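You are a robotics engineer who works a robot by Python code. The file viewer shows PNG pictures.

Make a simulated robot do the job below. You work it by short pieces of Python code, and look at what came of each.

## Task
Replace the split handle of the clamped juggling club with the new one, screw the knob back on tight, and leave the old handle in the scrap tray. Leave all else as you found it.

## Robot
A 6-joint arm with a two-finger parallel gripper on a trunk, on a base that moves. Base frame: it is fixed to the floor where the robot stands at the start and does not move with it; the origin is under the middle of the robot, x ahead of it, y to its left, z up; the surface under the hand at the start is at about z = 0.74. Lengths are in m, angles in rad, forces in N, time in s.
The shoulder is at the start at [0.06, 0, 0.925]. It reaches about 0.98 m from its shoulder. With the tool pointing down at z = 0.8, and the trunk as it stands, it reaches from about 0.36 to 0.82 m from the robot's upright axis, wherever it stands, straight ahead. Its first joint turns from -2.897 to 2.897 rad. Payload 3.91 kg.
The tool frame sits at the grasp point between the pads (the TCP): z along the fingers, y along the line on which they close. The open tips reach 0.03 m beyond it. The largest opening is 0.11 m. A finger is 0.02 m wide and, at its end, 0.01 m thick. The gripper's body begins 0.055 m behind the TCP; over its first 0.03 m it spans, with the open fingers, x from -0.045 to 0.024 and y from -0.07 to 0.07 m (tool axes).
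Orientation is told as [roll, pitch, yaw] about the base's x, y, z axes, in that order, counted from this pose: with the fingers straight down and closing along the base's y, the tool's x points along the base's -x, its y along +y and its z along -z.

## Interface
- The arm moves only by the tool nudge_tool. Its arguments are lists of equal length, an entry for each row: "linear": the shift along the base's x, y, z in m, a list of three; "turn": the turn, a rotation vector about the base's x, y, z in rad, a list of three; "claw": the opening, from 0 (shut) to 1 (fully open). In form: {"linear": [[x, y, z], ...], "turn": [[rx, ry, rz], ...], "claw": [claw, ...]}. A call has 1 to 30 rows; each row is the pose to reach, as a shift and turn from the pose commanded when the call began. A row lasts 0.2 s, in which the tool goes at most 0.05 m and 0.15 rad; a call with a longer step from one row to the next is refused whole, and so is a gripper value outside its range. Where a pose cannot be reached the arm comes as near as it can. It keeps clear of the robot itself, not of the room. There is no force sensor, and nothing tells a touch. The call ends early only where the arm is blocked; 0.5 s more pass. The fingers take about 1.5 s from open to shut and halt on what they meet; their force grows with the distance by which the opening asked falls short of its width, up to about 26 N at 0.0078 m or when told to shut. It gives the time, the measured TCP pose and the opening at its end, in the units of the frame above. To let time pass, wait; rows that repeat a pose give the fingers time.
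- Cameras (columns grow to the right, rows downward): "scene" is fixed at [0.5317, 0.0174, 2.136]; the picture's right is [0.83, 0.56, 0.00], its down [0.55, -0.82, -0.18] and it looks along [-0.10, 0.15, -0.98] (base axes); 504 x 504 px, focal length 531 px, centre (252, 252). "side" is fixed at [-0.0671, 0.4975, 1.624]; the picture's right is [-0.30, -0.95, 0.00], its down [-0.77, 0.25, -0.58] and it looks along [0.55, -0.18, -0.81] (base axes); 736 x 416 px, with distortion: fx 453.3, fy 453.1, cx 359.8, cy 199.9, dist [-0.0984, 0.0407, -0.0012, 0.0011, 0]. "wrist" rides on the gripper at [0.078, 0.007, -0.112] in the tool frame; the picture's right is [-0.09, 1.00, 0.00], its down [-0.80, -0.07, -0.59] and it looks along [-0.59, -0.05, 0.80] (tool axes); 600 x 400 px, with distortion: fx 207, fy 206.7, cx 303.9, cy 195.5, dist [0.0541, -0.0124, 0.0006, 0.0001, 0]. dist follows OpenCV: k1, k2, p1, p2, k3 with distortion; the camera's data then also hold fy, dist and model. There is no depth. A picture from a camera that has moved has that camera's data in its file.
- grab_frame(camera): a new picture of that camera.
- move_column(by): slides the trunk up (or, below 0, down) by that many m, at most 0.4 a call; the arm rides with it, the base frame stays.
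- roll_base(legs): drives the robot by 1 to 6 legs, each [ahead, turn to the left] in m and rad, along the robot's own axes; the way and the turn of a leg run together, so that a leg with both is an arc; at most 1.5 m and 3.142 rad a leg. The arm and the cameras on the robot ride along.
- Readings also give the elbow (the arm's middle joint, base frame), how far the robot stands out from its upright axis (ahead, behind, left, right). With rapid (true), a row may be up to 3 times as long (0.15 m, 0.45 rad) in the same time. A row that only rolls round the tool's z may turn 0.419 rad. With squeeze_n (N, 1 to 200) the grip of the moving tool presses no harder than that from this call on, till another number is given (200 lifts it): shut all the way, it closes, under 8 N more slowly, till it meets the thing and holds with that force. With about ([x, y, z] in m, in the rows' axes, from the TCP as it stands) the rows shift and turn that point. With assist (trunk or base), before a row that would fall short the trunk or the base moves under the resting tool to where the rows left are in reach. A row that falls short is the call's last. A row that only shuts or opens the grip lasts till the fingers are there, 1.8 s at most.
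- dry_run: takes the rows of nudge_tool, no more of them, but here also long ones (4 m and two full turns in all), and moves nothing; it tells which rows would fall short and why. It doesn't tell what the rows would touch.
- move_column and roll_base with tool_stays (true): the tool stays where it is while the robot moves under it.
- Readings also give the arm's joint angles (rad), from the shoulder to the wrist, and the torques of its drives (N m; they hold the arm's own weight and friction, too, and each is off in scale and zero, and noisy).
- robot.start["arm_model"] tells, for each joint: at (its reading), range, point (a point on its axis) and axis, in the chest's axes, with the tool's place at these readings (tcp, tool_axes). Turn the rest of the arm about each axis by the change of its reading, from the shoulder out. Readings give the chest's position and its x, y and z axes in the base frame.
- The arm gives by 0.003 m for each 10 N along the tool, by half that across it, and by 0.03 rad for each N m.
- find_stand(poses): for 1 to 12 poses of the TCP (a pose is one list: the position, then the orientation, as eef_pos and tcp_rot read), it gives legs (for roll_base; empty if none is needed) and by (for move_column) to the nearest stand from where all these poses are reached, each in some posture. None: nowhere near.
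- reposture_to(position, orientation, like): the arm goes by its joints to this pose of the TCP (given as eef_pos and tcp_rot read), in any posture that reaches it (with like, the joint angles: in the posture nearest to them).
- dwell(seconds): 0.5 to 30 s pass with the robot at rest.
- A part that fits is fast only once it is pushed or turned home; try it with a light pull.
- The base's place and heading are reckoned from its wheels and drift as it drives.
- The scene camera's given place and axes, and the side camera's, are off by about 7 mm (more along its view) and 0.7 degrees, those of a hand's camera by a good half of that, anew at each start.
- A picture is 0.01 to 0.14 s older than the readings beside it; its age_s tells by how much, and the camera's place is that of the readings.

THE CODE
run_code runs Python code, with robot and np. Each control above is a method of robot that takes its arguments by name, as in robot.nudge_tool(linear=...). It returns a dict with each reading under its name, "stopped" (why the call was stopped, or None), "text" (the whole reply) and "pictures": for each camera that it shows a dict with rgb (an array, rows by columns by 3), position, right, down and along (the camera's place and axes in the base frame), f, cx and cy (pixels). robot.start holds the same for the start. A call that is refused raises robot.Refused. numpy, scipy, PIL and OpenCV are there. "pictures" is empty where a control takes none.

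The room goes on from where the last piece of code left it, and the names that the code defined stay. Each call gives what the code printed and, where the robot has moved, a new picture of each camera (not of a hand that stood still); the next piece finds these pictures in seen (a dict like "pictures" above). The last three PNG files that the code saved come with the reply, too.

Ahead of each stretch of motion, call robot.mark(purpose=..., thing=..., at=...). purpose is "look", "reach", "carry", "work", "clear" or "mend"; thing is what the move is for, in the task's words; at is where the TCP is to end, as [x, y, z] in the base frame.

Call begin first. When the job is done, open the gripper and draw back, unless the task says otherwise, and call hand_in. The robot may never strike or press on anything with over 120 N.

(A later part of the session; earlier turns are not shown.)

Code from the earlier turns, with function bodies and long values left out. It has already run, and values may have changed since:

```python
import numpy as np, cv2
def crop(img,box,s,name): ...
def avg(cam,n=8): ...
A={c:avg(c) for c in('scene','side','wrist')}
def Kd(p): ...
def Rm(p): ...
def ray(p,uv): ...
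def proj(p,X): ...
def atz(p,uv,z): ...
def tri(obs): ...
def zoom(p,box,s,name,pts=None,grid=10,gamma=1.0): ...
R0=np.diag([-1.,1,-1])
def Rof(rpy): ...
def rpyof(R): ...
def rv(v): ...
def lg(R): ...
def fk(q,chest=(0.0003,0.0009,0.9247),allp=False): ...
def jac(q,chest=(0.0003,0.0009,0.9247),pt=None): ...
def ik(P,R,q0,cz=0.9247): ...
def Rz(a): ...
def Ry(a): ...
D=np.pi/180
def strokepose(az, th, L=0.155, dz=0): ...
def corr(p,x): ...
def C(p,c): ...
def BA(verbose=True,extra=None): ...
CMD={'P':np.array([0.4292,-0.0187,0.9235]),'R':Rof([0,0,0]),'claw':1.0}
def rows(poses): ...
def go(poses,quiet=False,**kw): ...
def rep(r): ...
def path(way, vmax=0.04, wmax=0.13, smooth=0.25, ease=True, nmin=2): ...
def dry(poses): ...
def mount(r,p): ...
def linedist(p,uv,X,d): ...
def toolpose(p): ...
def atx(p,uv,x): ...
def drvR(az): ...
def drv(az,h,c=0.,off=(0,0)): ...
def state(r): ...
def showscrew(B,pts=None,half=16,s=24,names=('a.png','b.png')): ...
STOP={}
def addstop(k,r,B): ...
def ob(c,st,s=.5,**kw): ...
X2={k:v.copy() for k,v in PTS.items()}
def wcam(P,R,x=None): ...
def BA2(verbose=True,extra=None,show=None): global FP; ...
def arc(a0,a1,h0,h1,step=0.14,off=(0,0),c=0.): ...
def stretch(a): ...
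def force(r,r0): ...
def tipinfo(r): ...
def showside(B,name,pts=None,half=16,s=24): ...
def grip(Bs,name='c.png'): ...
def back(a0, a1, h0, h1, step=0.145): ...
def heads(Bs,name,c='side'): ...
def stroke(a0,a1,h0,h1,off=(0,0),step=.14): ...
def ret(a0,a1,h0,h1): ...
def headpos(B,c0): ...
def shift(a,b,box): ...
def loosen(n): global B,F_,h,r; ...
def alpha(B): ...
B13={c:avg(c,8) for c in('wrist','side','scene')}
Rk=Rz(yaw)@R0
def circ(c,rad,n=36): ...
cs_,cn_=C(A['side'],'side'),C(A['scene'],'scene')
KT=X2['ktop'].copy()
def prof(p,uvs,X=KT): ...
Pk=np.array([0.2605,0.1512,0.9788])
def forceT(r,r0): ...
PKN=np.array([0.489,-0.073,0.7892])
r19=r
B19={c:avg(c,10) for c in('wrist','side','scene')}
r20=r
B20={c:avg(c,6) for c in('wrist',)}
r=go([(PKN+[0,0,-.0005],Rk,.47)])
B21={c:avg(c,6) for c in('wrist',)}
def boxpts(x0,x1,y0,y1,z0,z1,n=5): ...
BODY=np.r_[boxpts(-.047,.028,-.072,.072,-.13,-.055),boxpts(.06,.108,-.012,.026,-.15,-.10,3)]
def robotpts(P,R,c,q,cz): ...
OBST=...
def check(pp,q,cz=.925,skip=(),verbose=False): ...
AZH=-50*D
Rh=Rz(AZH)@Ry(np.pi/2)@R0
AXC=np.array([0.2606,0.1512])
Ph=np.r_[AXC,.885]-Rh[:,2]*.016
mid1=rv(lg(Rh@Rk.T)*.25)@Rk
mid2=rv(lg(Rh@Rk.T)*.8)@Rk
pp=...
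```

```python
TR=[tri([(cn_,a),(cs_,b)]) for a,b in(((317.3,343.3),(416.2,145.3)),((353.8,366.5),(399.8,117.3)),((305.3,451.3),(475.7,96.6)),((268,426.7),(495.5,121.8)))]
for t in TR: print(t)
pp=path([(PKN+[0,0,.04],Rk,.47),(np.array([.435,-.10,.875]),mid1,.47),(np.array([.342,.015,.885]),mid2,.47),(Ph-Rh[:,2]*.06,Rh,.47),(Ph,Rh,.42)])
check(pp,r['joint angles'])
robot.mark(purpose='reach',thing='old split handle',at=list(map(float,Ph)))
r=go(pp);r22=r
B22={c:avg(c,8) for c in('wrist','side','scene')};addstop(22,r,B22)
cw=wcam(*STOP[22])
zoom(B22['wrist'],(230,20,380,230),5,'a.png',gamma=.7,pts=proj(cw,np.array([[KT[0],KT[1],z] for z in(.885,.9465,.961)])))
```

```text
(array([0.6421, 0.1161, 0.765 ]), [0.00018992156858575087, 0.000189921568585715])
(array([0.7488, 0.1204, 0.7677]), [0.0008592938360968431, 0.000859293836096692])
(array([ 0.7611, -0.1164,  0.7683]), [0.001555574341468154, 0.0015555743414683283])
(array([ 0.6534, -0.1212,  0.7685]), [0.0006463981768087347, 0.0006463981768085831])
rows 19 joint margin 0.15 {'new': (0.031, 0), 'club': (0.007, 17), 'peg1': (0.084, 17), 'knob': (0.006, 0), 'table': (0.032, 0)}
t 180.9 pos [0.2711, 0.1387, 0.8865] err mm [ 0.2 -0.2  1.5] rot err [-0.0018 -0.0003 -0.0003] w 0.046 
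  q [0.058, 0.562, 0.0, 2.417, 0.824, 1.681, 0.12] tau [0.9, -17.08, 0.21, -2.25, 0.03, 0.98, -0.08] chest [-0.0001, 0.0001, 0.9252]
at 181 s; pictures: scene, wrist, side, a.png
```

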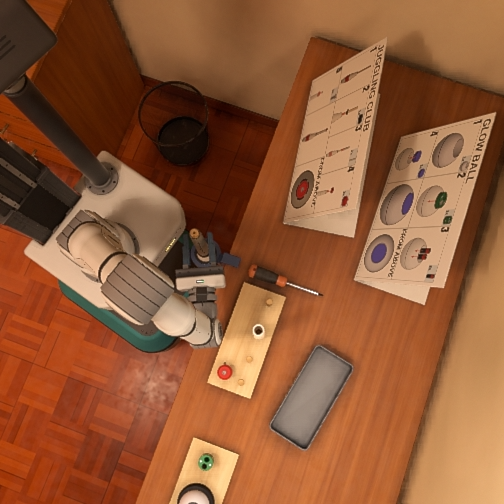

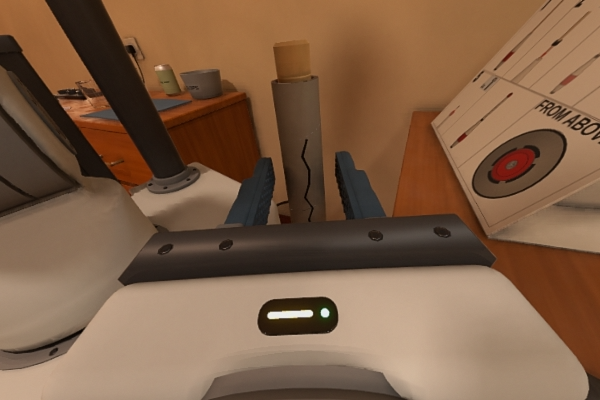

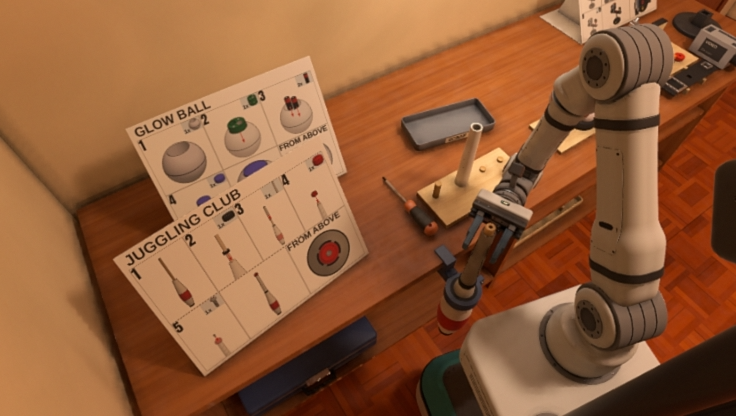

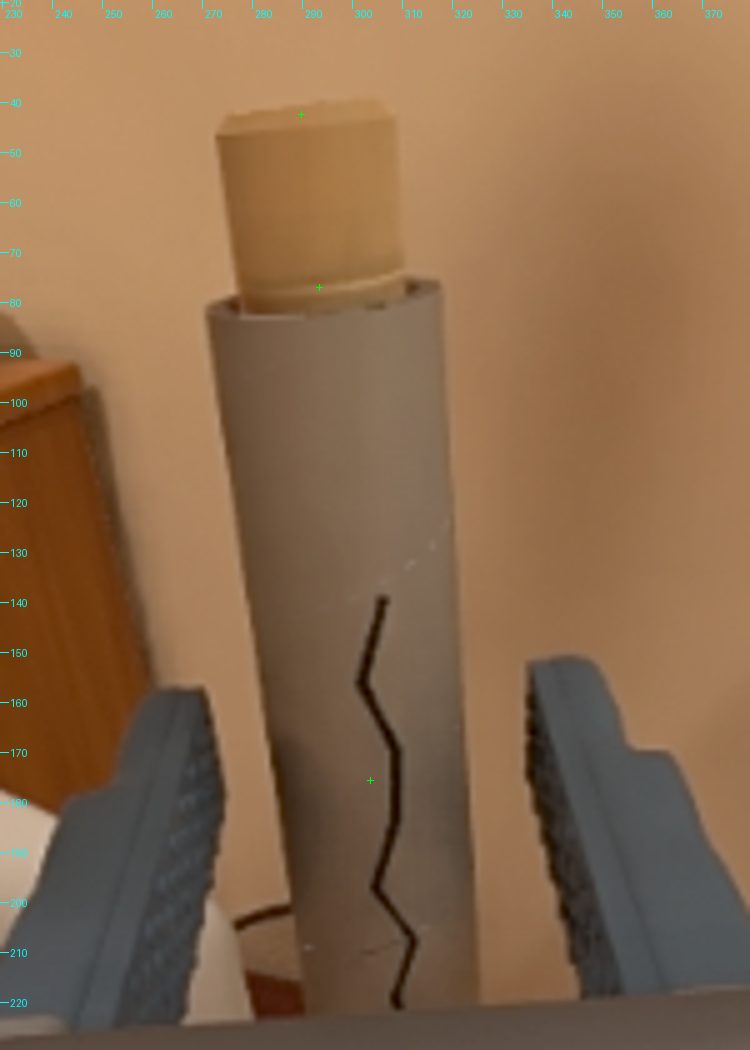

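```python
prof(cw,[(272.8,47),(309,43),(277,76),(310.3,73),(270.7,82),(317.7,76.5),(283,172),(322,170),(276,42.5),(305,39.5)])
r=go([(Ph,Rh,0.)]);r23=r
robot.mark(purpose='work',thing='old split handle (draw off the dowel)',at=list(map(float,Ph+[0,0,.225])))
r=go([(Ph+[0,0,z],Rh,0.) for z in(.003,.008,.014,.02)]);r24=r;print('force',forceT(r24,r22))
B24={c:avg(c,6) for c in('wrist','side')}
zoom(B24['wrist'],(230,20,380,230),5,'a.png',gamma=.7)
zoom(B24['side'],(440,200,540,310),8,'b.png',gamma=.6)
```

```text
(272.8, 47) z 0.9599 r -8.6
(309, 43) z 0.9599 r 9.3
(277, 76) z 0.9478 r -8.6
(310.3, 73) z 0.9475 r 9.1
(270.7, 82) z 0.9454 r -12.4
(317.7, 76.5) z 0.9457 r 12.9
(283, 172) z 0.8905 r -14.1
(322, 170) z 0.8888 r 13.4
(276, 42.5) z 0.9615 r -6.7
(305, 39.5) z 0.9614 r 7.4
t 181.9 pos [0.2715, 0.1384, 0.8862] err mm [ 0.6 -0.5  1.2] rot err [-0.0018 -0.0002 -0.0023] w 0.0271 
  q [0.058, 0.562, 0.0, 2.416, 0.824, 1.681, 0.12] tau [0.2, -16.7, 0.26, -2.17, 0.12, 0.94, -0.14] chest [0.0, 0.0001, 0.9252]
t 183.1 pos [0.271, 0.1375, 0.9048] err mm [ 0.1 -1.4 -0.2] rot err [-0.0008 -0.0002 -0.0023] w 0.0271 
  q [0.056, 0.503, 0.0, 2.421, 0.829, 1.717, 0.161] tau [-0.29, -16.93, 0.13, -2.34, 0.61, 1.18, -0.1] chest [0.0, -0.0001, 0.9251]
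force [ 0.1149 -4.4541 -1.3714]
at 183 s; pictures: scene, wrist, side, a.png, b.png
```

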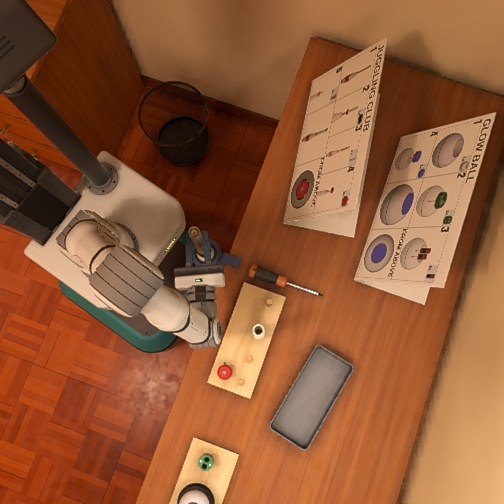

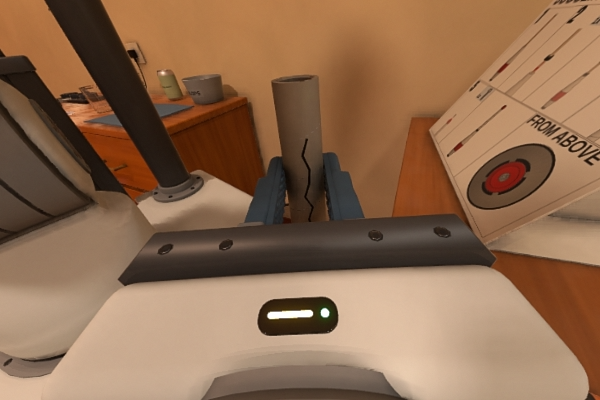

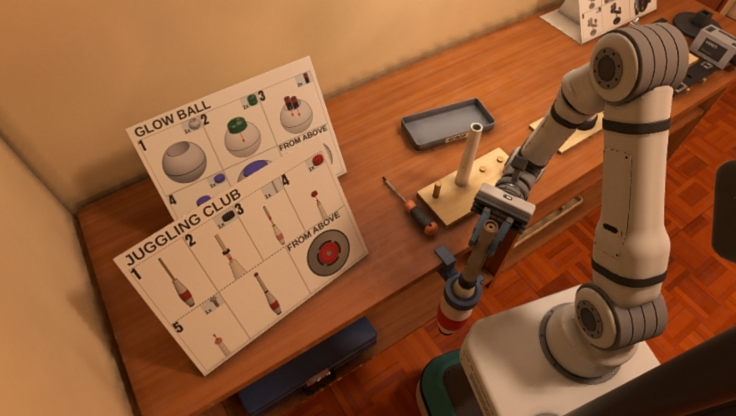

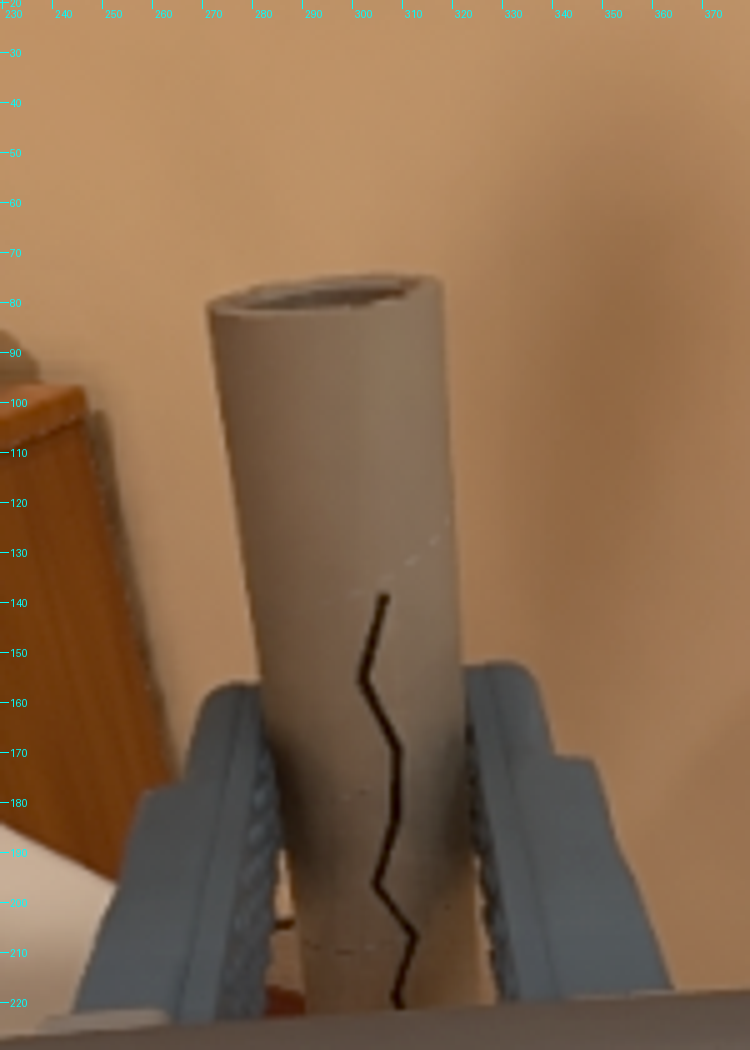

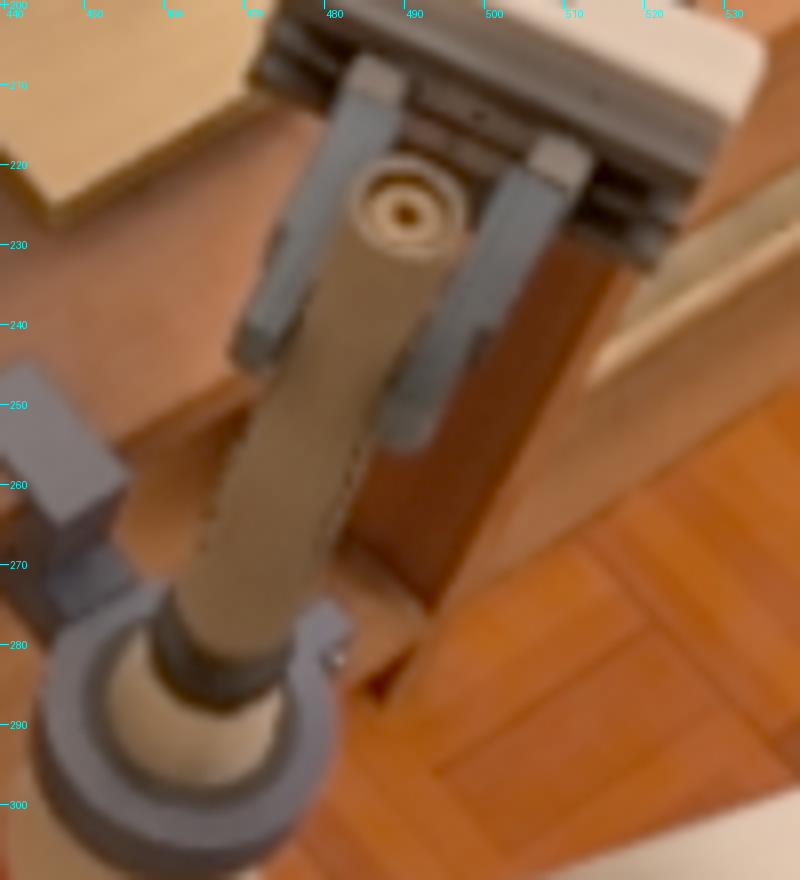

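```python
Pu=Ph+[0,-.0005,.228]
pp=path([(Ph+[0,-.0005,.05],Rh,0),(Pu,Rh,0)],vmax=.025)
check(pp,r['joint angles'],skip=('club',))
r=go(pp);r25=r
B25={c:avg(c,10) for c in('wrist','side','scene')};addstop(25,r,B25)
zoom(B25['side'],(440,150,540,310),7,'b.png',gamma=.6)
zoom(B25['wrist'],(230,20,380,230),5,'a.png',gamma=.7)
```

```text
rows 11 joint margin -0.11 {'new': (0.058, 0), 'peg1': (0.099, 0), 'knob': (0.101, 0), 'table': (0.123, 0)}
t 185.2 pos [0.2708, 0.1384, 1.0542] err mm [ -0.1  -0.  -58.8] rot err [-0.0068 -0.0003 -0.0023] w 0.0271 
  q [0.054, 0.108, 0.0, 2.358, 0.939, 2.007, 0.532] tau [-0.47, -11.23, 0.34, -6.01, 0.77, 1.06, -0.17] chest [0.0, 0.0, 0.9251]
at 185 s; pictures: scene, wrist, side, b.png, a.png
```

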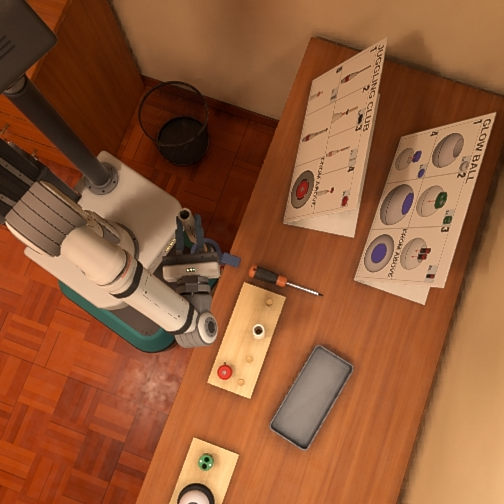

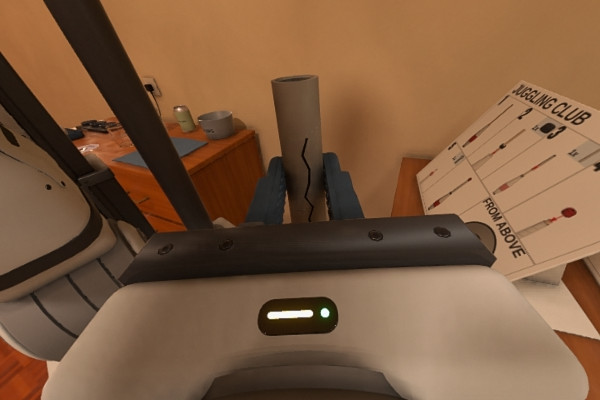

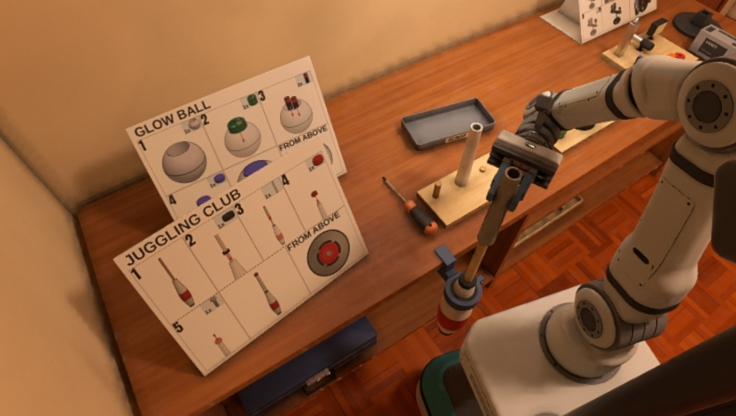

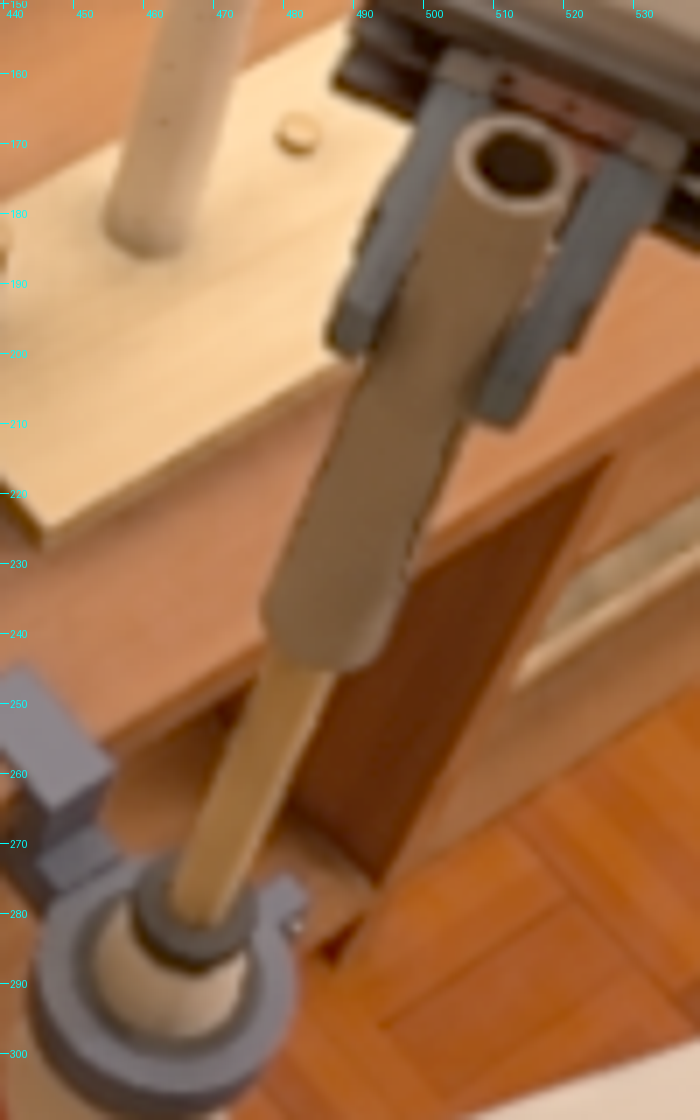

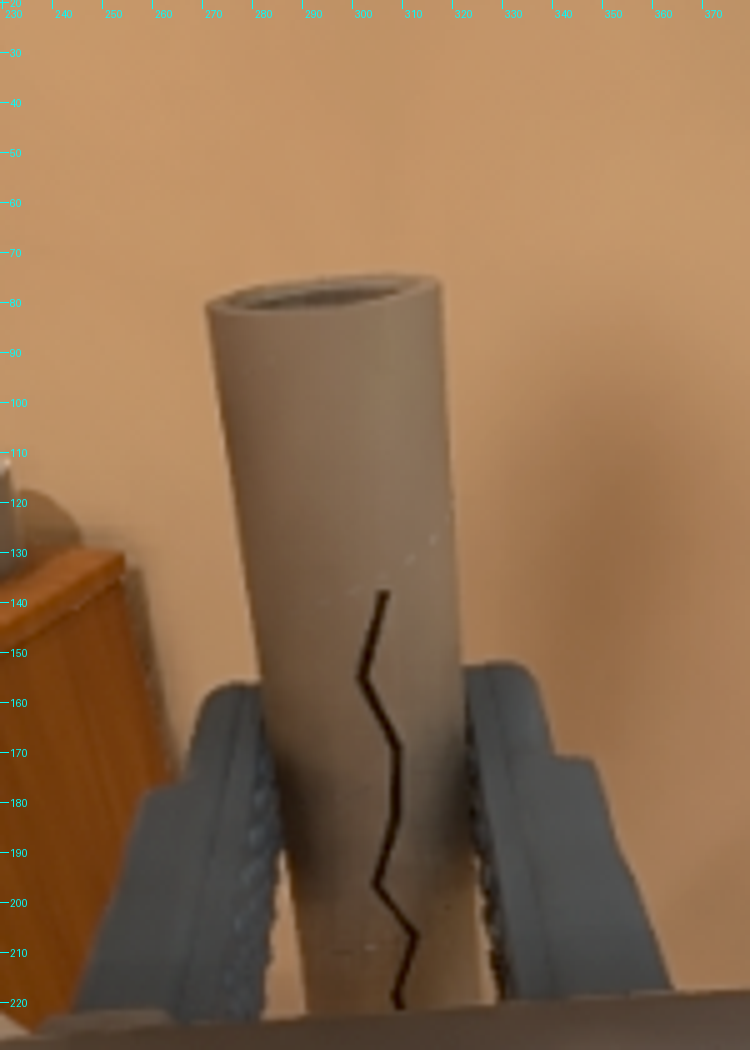

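```python
print(r['text'])
robot.mark(purpose='work',thing='old split handle (draw off the dowel)',at=[float(Pu[0]),float(Pu[1]),1.105])
r=robot.move_column(by=0.05);print(r['text']);r26=r
B26={c:avg(c,10) for c in('wrist','side','scene')};print(addstop(26,r,B26),STOP[26][0],lg(STOP[26][1]@Rh.T))
zoom(B26['side'],(440,150,540,310),7,'b.png',gamma=.6)
```

```text
time: 185.2
eef_pos: [0.2708, 0.1384, 1.0542]
tcp_rot: [-0.647, 1.564, -1.522]
gripper_width: 0.0271
joint angles: [0.054, 0.108, 0.0, 2.358, 0.939, 2.007, 0.532]
joint torques: [-0.47, -11.23, 0.34, -6.01, 0.77, 1.06, -0.17]
elbow: [0.1423, -0.0059, 1.321]
out of reach, approached as far as the arm can: row 8 (row 8: joint 5 at its end (1 is at the shoulder); short by 0.013 m and 0.0 rad)
joints allow a turn about the tool's z of: [2.443, -3.491]
trunk travel left (down, up): [-0.35, 0.26]
robot x, y, heading: [0.0013, 0.0004, 0.002]
stands out: [0.467, 0.26, 0.263, 0.263]
chest position: [0.0, 0.0, 0.9251]
chest axes: [[1.0, 0.0, -0.0002], [0.0, 1.0, 0.0001], [0.0002, -0.0001, 1.0]]
time: 186.4
eef_pos: [0.2688, 0.1394, 1.1035]
tcp_rot: [-0.529, 1.568, -1.407]
gripper_width: 0.0271
joint angles: [0.054, 0.105, 0.0, 2.356, 0.942, 2.012, 0.534]
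joint torques: [0.24, -11.5, 0.21, -6.22, 0.68, 1.04, -0.09]
elbow: [0.1399, -0.0013, 1.3693]
trunk travel left (down, up): [-0.4, 0.21]
robot x, y, heading: [0.0013, 0.0004, 0.002]
stands out: [0.467, 0.26, 0.263, 0.263]
chest position: [-0.0007, -0.0003, 0.9749]
chest axes: [[1.0, 0.0, 0.0001], [0.0, 1.0, 0.0], [-0.0001, 0.0, 1.0]]
(array([[-0.2847, -0.7743,  0.4832],
       [-0.3605,  0.165 , -0.616 ],
       [ 0.9601,  1.008 ,  0.0892]]), array([[-0.1938, -0.484 ,  1.4554],
       [-0.8217,  0.9802, -2.4553],
       [ 1.4604, -0.598 ,  1.1087]])) [0.2692 0.1392 1.1041] [-0.0019 -0.0014 -0.0029]
at 186 s; pictures: scene, wrist, side, b.png
```

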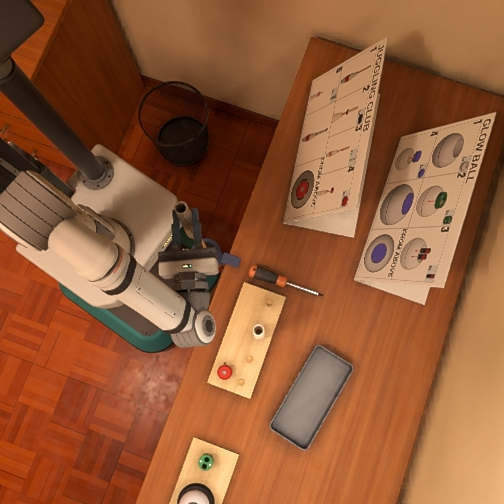

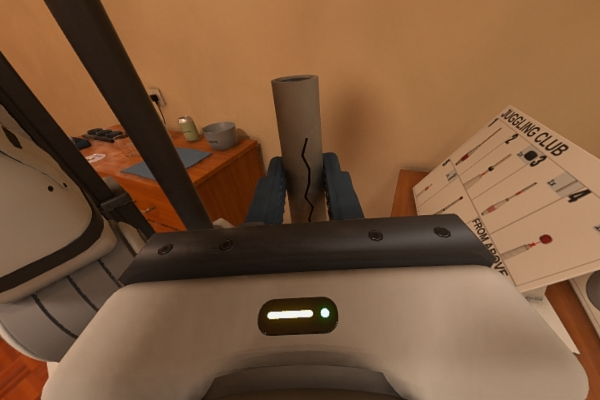

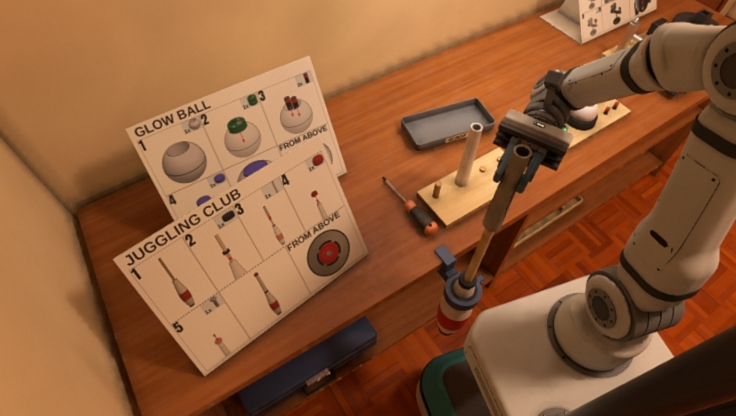

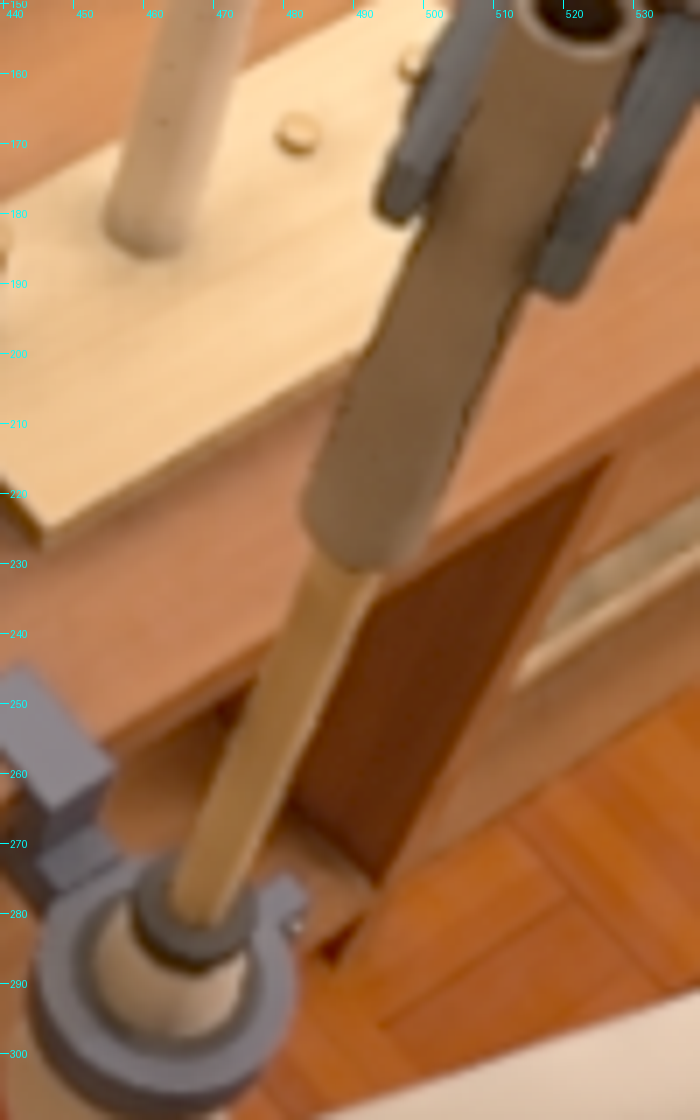

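```python
CMD['P']=np.array([0.2700,0.1395,1.1038]);CMD['R']=Rh.copy()
_go=go
def go(poses,quiet=False,**kw):
    r=_go(poses,quiet,**kw)
    if 'out of reach' in r['text']: print('SHORT:',[l for l in r['text'].split('\n') if 'out of reach' in l])
    return r
CZ=0.975
tc=np.mean([t[0] for t in TR],0);ta=(TR[0][0]+TR[1][0]-TR[2][0]-TR[3][0]);taz=np.arctan2(ta[1],ta[0]);print(tc,taz/D)
Rt_=Rz(taz-np.pi)@R0
Ptr=np.array([tc[0],tc[1],.7765])+0.036*np.array([np.cos(taz),np.sin(taz),0])
fr=lambda f:rv(lg(Rt_@Rh.T)*f)@Rh
pp=path([(np.array([.30,.125,1.115]),fr(.15),0),(np.array([.58,.06,1.07]),fr(.85),0),(Ptr+[-.01,0,.13],Rt_,0),(Ptr+[0,0,.035],Rt_,0)])
check(pp,r['joint angles'],CZ,verbose=False)
for P,R,c in pp: print(P,P+R@[-.131,0,.016])
dry(pp)
```

```text
[ 0.7013 -0.0003  0.7674] 92.85363279618196
rows 21 joint margin 0.01 {'new': (0.091, 16), 'club': (0.116, 0), 'peg1': (0.164, 20), 'knob': (0.155, 20), 'table': (0.041, 20)}
[0.2752 0.137  1.1057] [0.267  0.1443 0.9742]
[0.2866 0.1316 1.1096] [0.2828 0.1283 0.9778]
[0.3064 0.1246 1.1117] [0.3078 0.1068 0.9809]
[0.3318 0.1176 1.1099] [0.3378 0.0855 0.982 ]
[0.3614 0.1108 1.1051] [0.3714 0.0646 0.9819]
[0.391  0.1039 1.1004] [0.4042 0.0441 0.9835]
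[0.4206 0.097  1.0956] [0.4361 0.0242 0.9866]
[0.4502 0.0901 1.0909] [0.4673 0.0053 0.9912]
[0.4798 0.0833 1.0861] [ 0.4975 -0.0126  0.9972]
[0.5094 0.0764 1.0813] [ 0.5269 -0.0293  1.0043]
[0.539  0.0695 1.0766] [ 0.5555 -0.0446  1.0123]
[0.5672 0.063  1.0675] [ 0.582  -0.0574  1.0155]
[0.5922 0.0573 1.0484] [ 0.6052 -0.0669  1.0057]
[0.614  0.0525 1.0193] [ 0.6257 -0.0739  0.983 ]
[0.635  0.0478 0.9879] [ 0.6454 -0.0801  0.9572]
[0.6561 0.0431 0.9565] [ 0.6651 -0.0861  0.9314]
[0.6755 0.0389 0.9245] [ 0.6831 -0.0914  0.9046]
[0.6886 0.0364 0.8901] [ 0.6953 -0.0943  0.8732]
[0.6952 0.0357 0.8532] [ 0.7017 -0.0951  0.8372]
[0.6981 0.0357 0.8248] [ 0.7047 -0.0951  0.8088]
[0.6995 0.0357 0.8115] [ 0.7061 -0.0951  0.7955]
every row is in reach
at 186 s; pictures: scene, wrist, side
```

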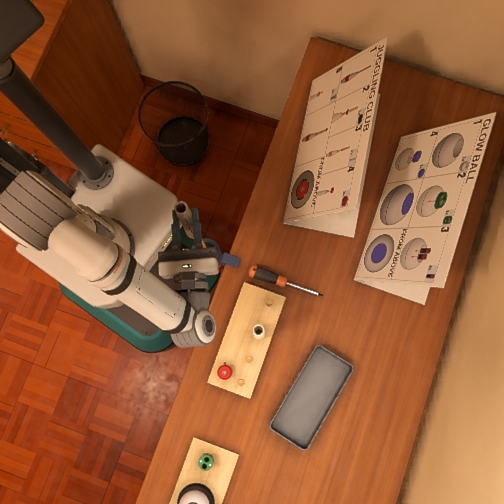

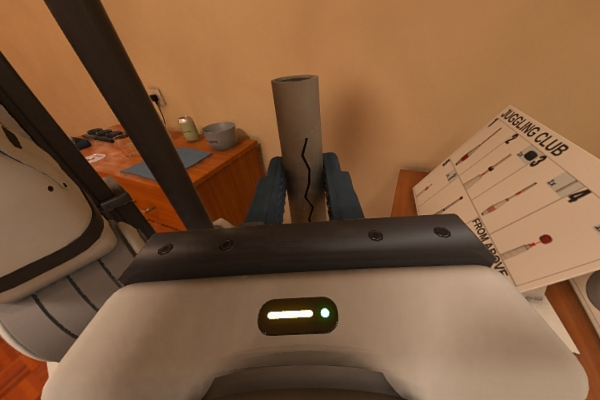

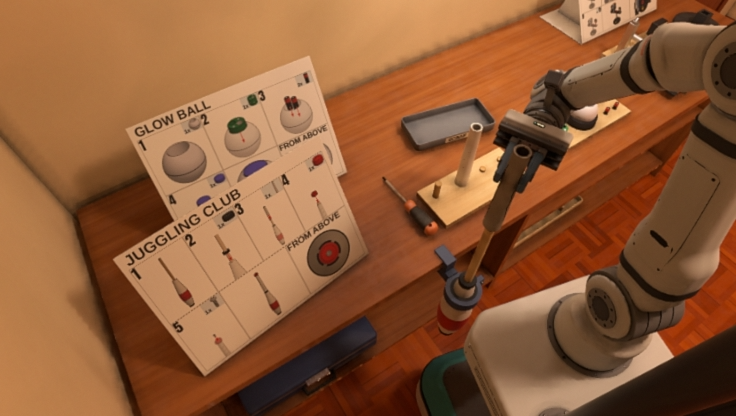

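```python
robot.mark(purpose='carry',thing='old split handle to the scrap tray',at=list(map(float,Ptr)))
r=go(pp);r27=r
B27={c:avg(c,8) for c in('wrist','side','scene')};print(addstop(27,r,B27),STOP[27][0]-CMD['P'],lg(STOP[27][1]@CMD['R'].T))
P_,R_=STOP[27];hp=np.array([P_+R_@[x,0,.016] for x in(-.131,.06)])
zoom(B27['side'],(385,70,515,160),9,'a.png',gamma=.7,pts=proj(cs_,hp))
zoom(B27['scene'],(260,335,375,460),8,'b.png',gamma=.8,pts=proj(cn_,hp))
```

```text
t 190.9 pos [0.6983, 0.0361, 0.8112] err mm [-1.2  0.4 -0.3] rot err [-0.0038 -0.0032 -0.001 ] w 0.0271 
  q [-0.058, 0.838, 0.0, 1.391, -0.007, 0.909, 1.585] tau [0.36, -27.44, 0.17, -8.36, 0.01, -0.01, -0.13] chest [-0.0004, -0.0003, 0.9749]
(array([[-1.1618, -0.3853,  1.2759],
       [-0.4511,  0.0457, -0.7114],
       [ 2.4904,  0.5525, -1.0455]]), array([[-0.6067, -0.1994, -0.9361],
       [ 0.8463,  0.6988, -0.4007],
       [-0.2141, -0.6593,  2.0587]])) [-0.0008  0.0004  0.0004] [-0.0047 -0.0039 -0.0006]
at 191 s; pictures: scene, wrist, side, a.png, b.png
```

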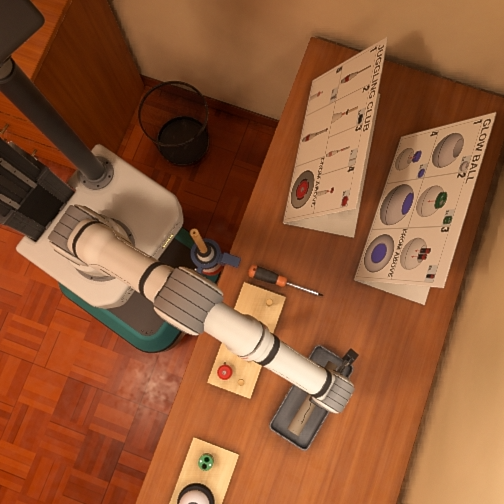

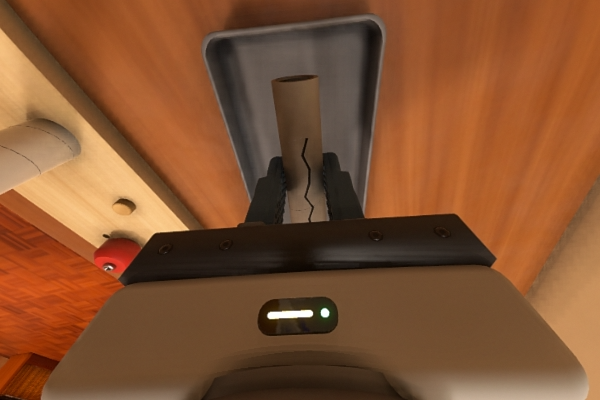

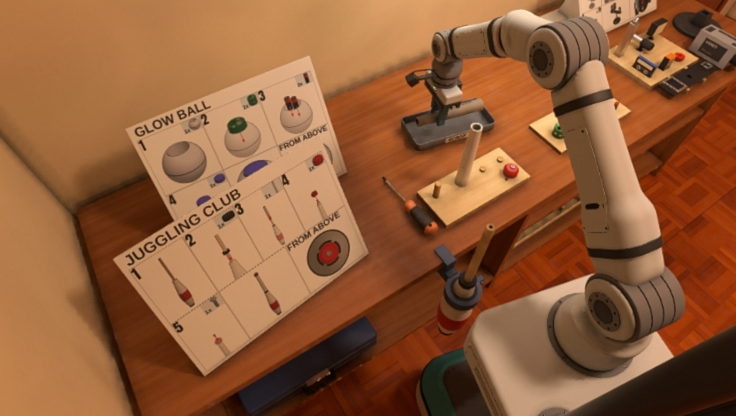

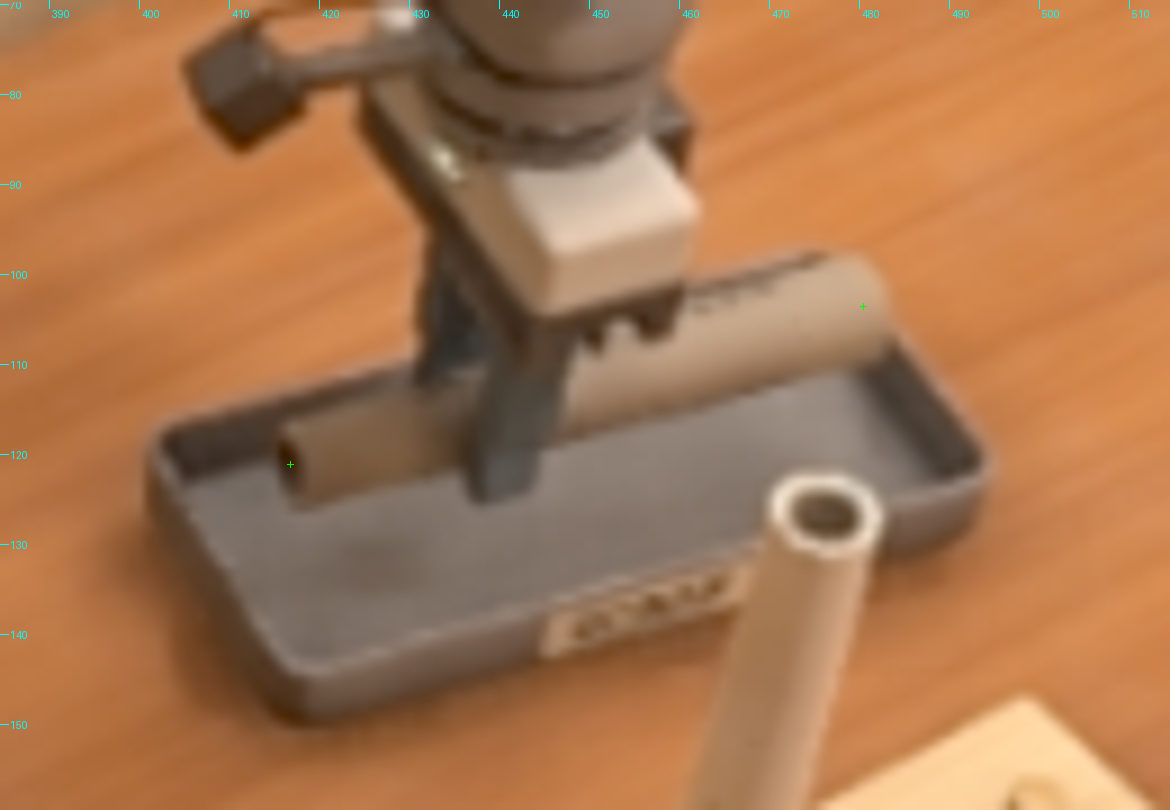

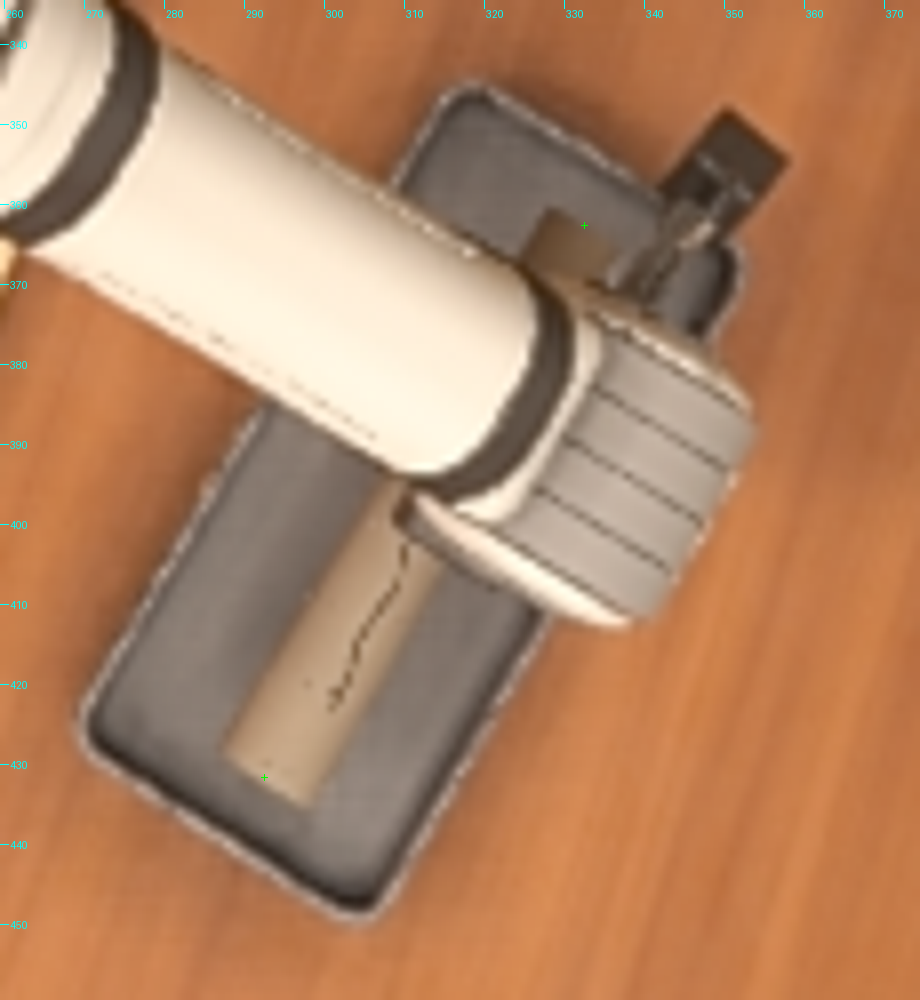

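```python
Rt2=Rt_@rv([0,-.016,0]);print((Rt2@[1,0,0]))
Pl=Ptr+[0,0,-.002]
r=go(path([(Pl,Rt2,0)],vmax=.015));print('force',forceT(r,r27))
robot.mark(purpose='clear',thing='old split handle',at=list(map(float,Pl+[0,0,.05])))
r=go([(Pl,Rt2,.4)])
NT=X2['newtop'].copy()
Pn0=np.array([NT[0],NT[1]+.0005,1.0])
fr=lambda f:rv(lg(Rk@Rt_.T)*f)@Rt_
pp=path([(Pl+[0,0,.05],Rt_,.4),(np.array([.66,.04,.95]),fr(.35),.42),(np.array([.575,.05,1.015]),fr(.8),.42),(Pn0,Rk,.42)])
check(pp,r['joint angles'],CZ);dry(pp)
```

```text
[-0.0498  0.9986 -0.016 ]
t 192.4 pos [0.6991, 0.0358, 0.7743] err mm [-0.4  0.1 -0.2] rot err [-0.0048 -0.0032  0.    ] w 0.0271 
  q [-0.063, 0.895, 0.0, 1.395, -0.026, 0.85, 1.602] tau [-0.13, -28.32, 0.23, -7.54, 0.03, -0.07, -0.16] chest [-0.0004, -0.0003, 0.9749]
force [ 0.0553 -0.4568  0.5215]
t 192.9 pos [0.6994, 0.0359, 0.7741] err mm [-0.1  0.2 -0.4] rot err [-0.0048 -0.0032  0.    ] w 0.0438 
  q [-0.063, 0.895, 0.0, 1.393, -0.026, 0.85, 1.602] tau [0.23, -27.94, 0.22, -7.53, -0.1, 0.12, -0.1] chest [-0.0004, -0.0003, 0.9749]
rows 18 joint margin 0.64 {'new': (0.023, 17), 'club': (0.203, 17), 'peg1': (0.156, 0), 'knob': (0.144, 0), 'table': (0.017, 0)}
every row is in reach
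at 193 s; pictures: scene, wrist, side
```

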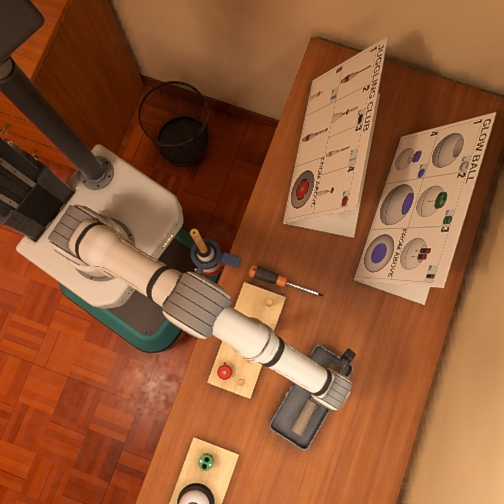

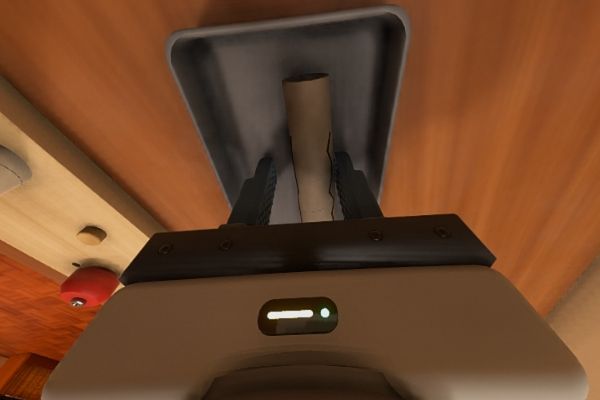

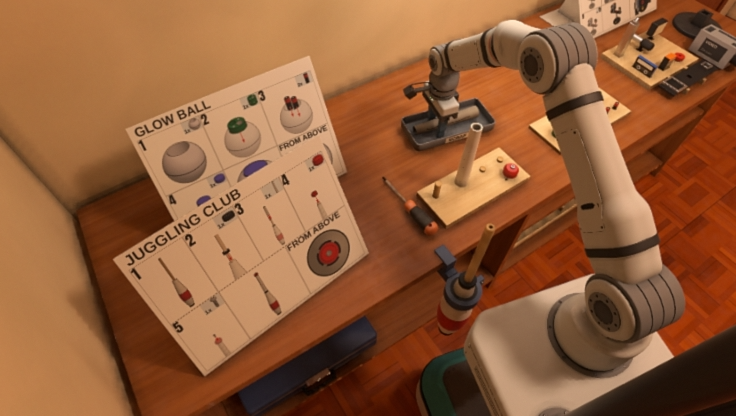

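```python
CMD['R']=rv([-.004,-.0035,0])@CMD['R'];CMD['P']=CMD['P']+[-.0005,.0002,0]
Pn0=np.array([NT[0],NT[1],1.0])
pp=path([(Pl+[0,0,.05],Rt_,.4),(np.array([.66,.04,.95]),fr(.35),.42),(np.array([.575,.05,1.015]),fr(.8),.42),(Pn0,Rk,.42)])
robot.mark(purpose='reach',thing='new handle',at=[float(NT[0]),float(NT[1]),.945])
r=go(pp);r28=r
B28={c:avg(c,10) for c in('wrist','side','scene')};print(addstop(28,r,B28),STOP[28][0]-CMD['P'],lg(STOP[28][1]@CMD['R'].T))
cw=wcam(*STOP[28])
zoom(B28['wrist'],(270,60,340,170),10,'a.png',gamma=.8,pts=proj(cw,np.r_[circ(NT,.0126,12),circ([NT[0],NT[1],.7565],.016,12)]),grid=5)
zoom(B28['wrist'],(160,20,430,130),5,'b.png',gamma=.8,pts=proj(cw,np.array([X2[k] for k in('A','B','C','D','hole','peg1','peg3','peg4')])))
```

```text
t 197.1 pos [0.5017, 0.053, 1.0008] err mm [-0.7 -1.4  0.8] rot err [-0.0004 -0.0022 -0.002 ] w 0.046 
  q [-0.12, 0.176, 0.0, 1.929, 0.0, 1.037, -0.152] tau [0.26, -14.44, 0.22, -8.71, 0.03, 0.07, -0.09] chest [-0.0007, -0.0003, 0.9749]
(array([[-0.5203, -0.1516,  0.4644],
       [ 0.2403, -0.0653, -0.1982],
       [ 0.496 ,  0.3339, -0.4655]]), array([[-0.2542,  1.2789, -0.2407],
       [-0.6221, -1.1517, -0.4215],
       [ 1.2777, -0.4339,  0.9752]])) [-0.001  -0.0013  0.001 ] [ 0.0002 -0.001  -0.0016]
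at 197 s; pictures: scene, wrist, side, a.png, b.png
```

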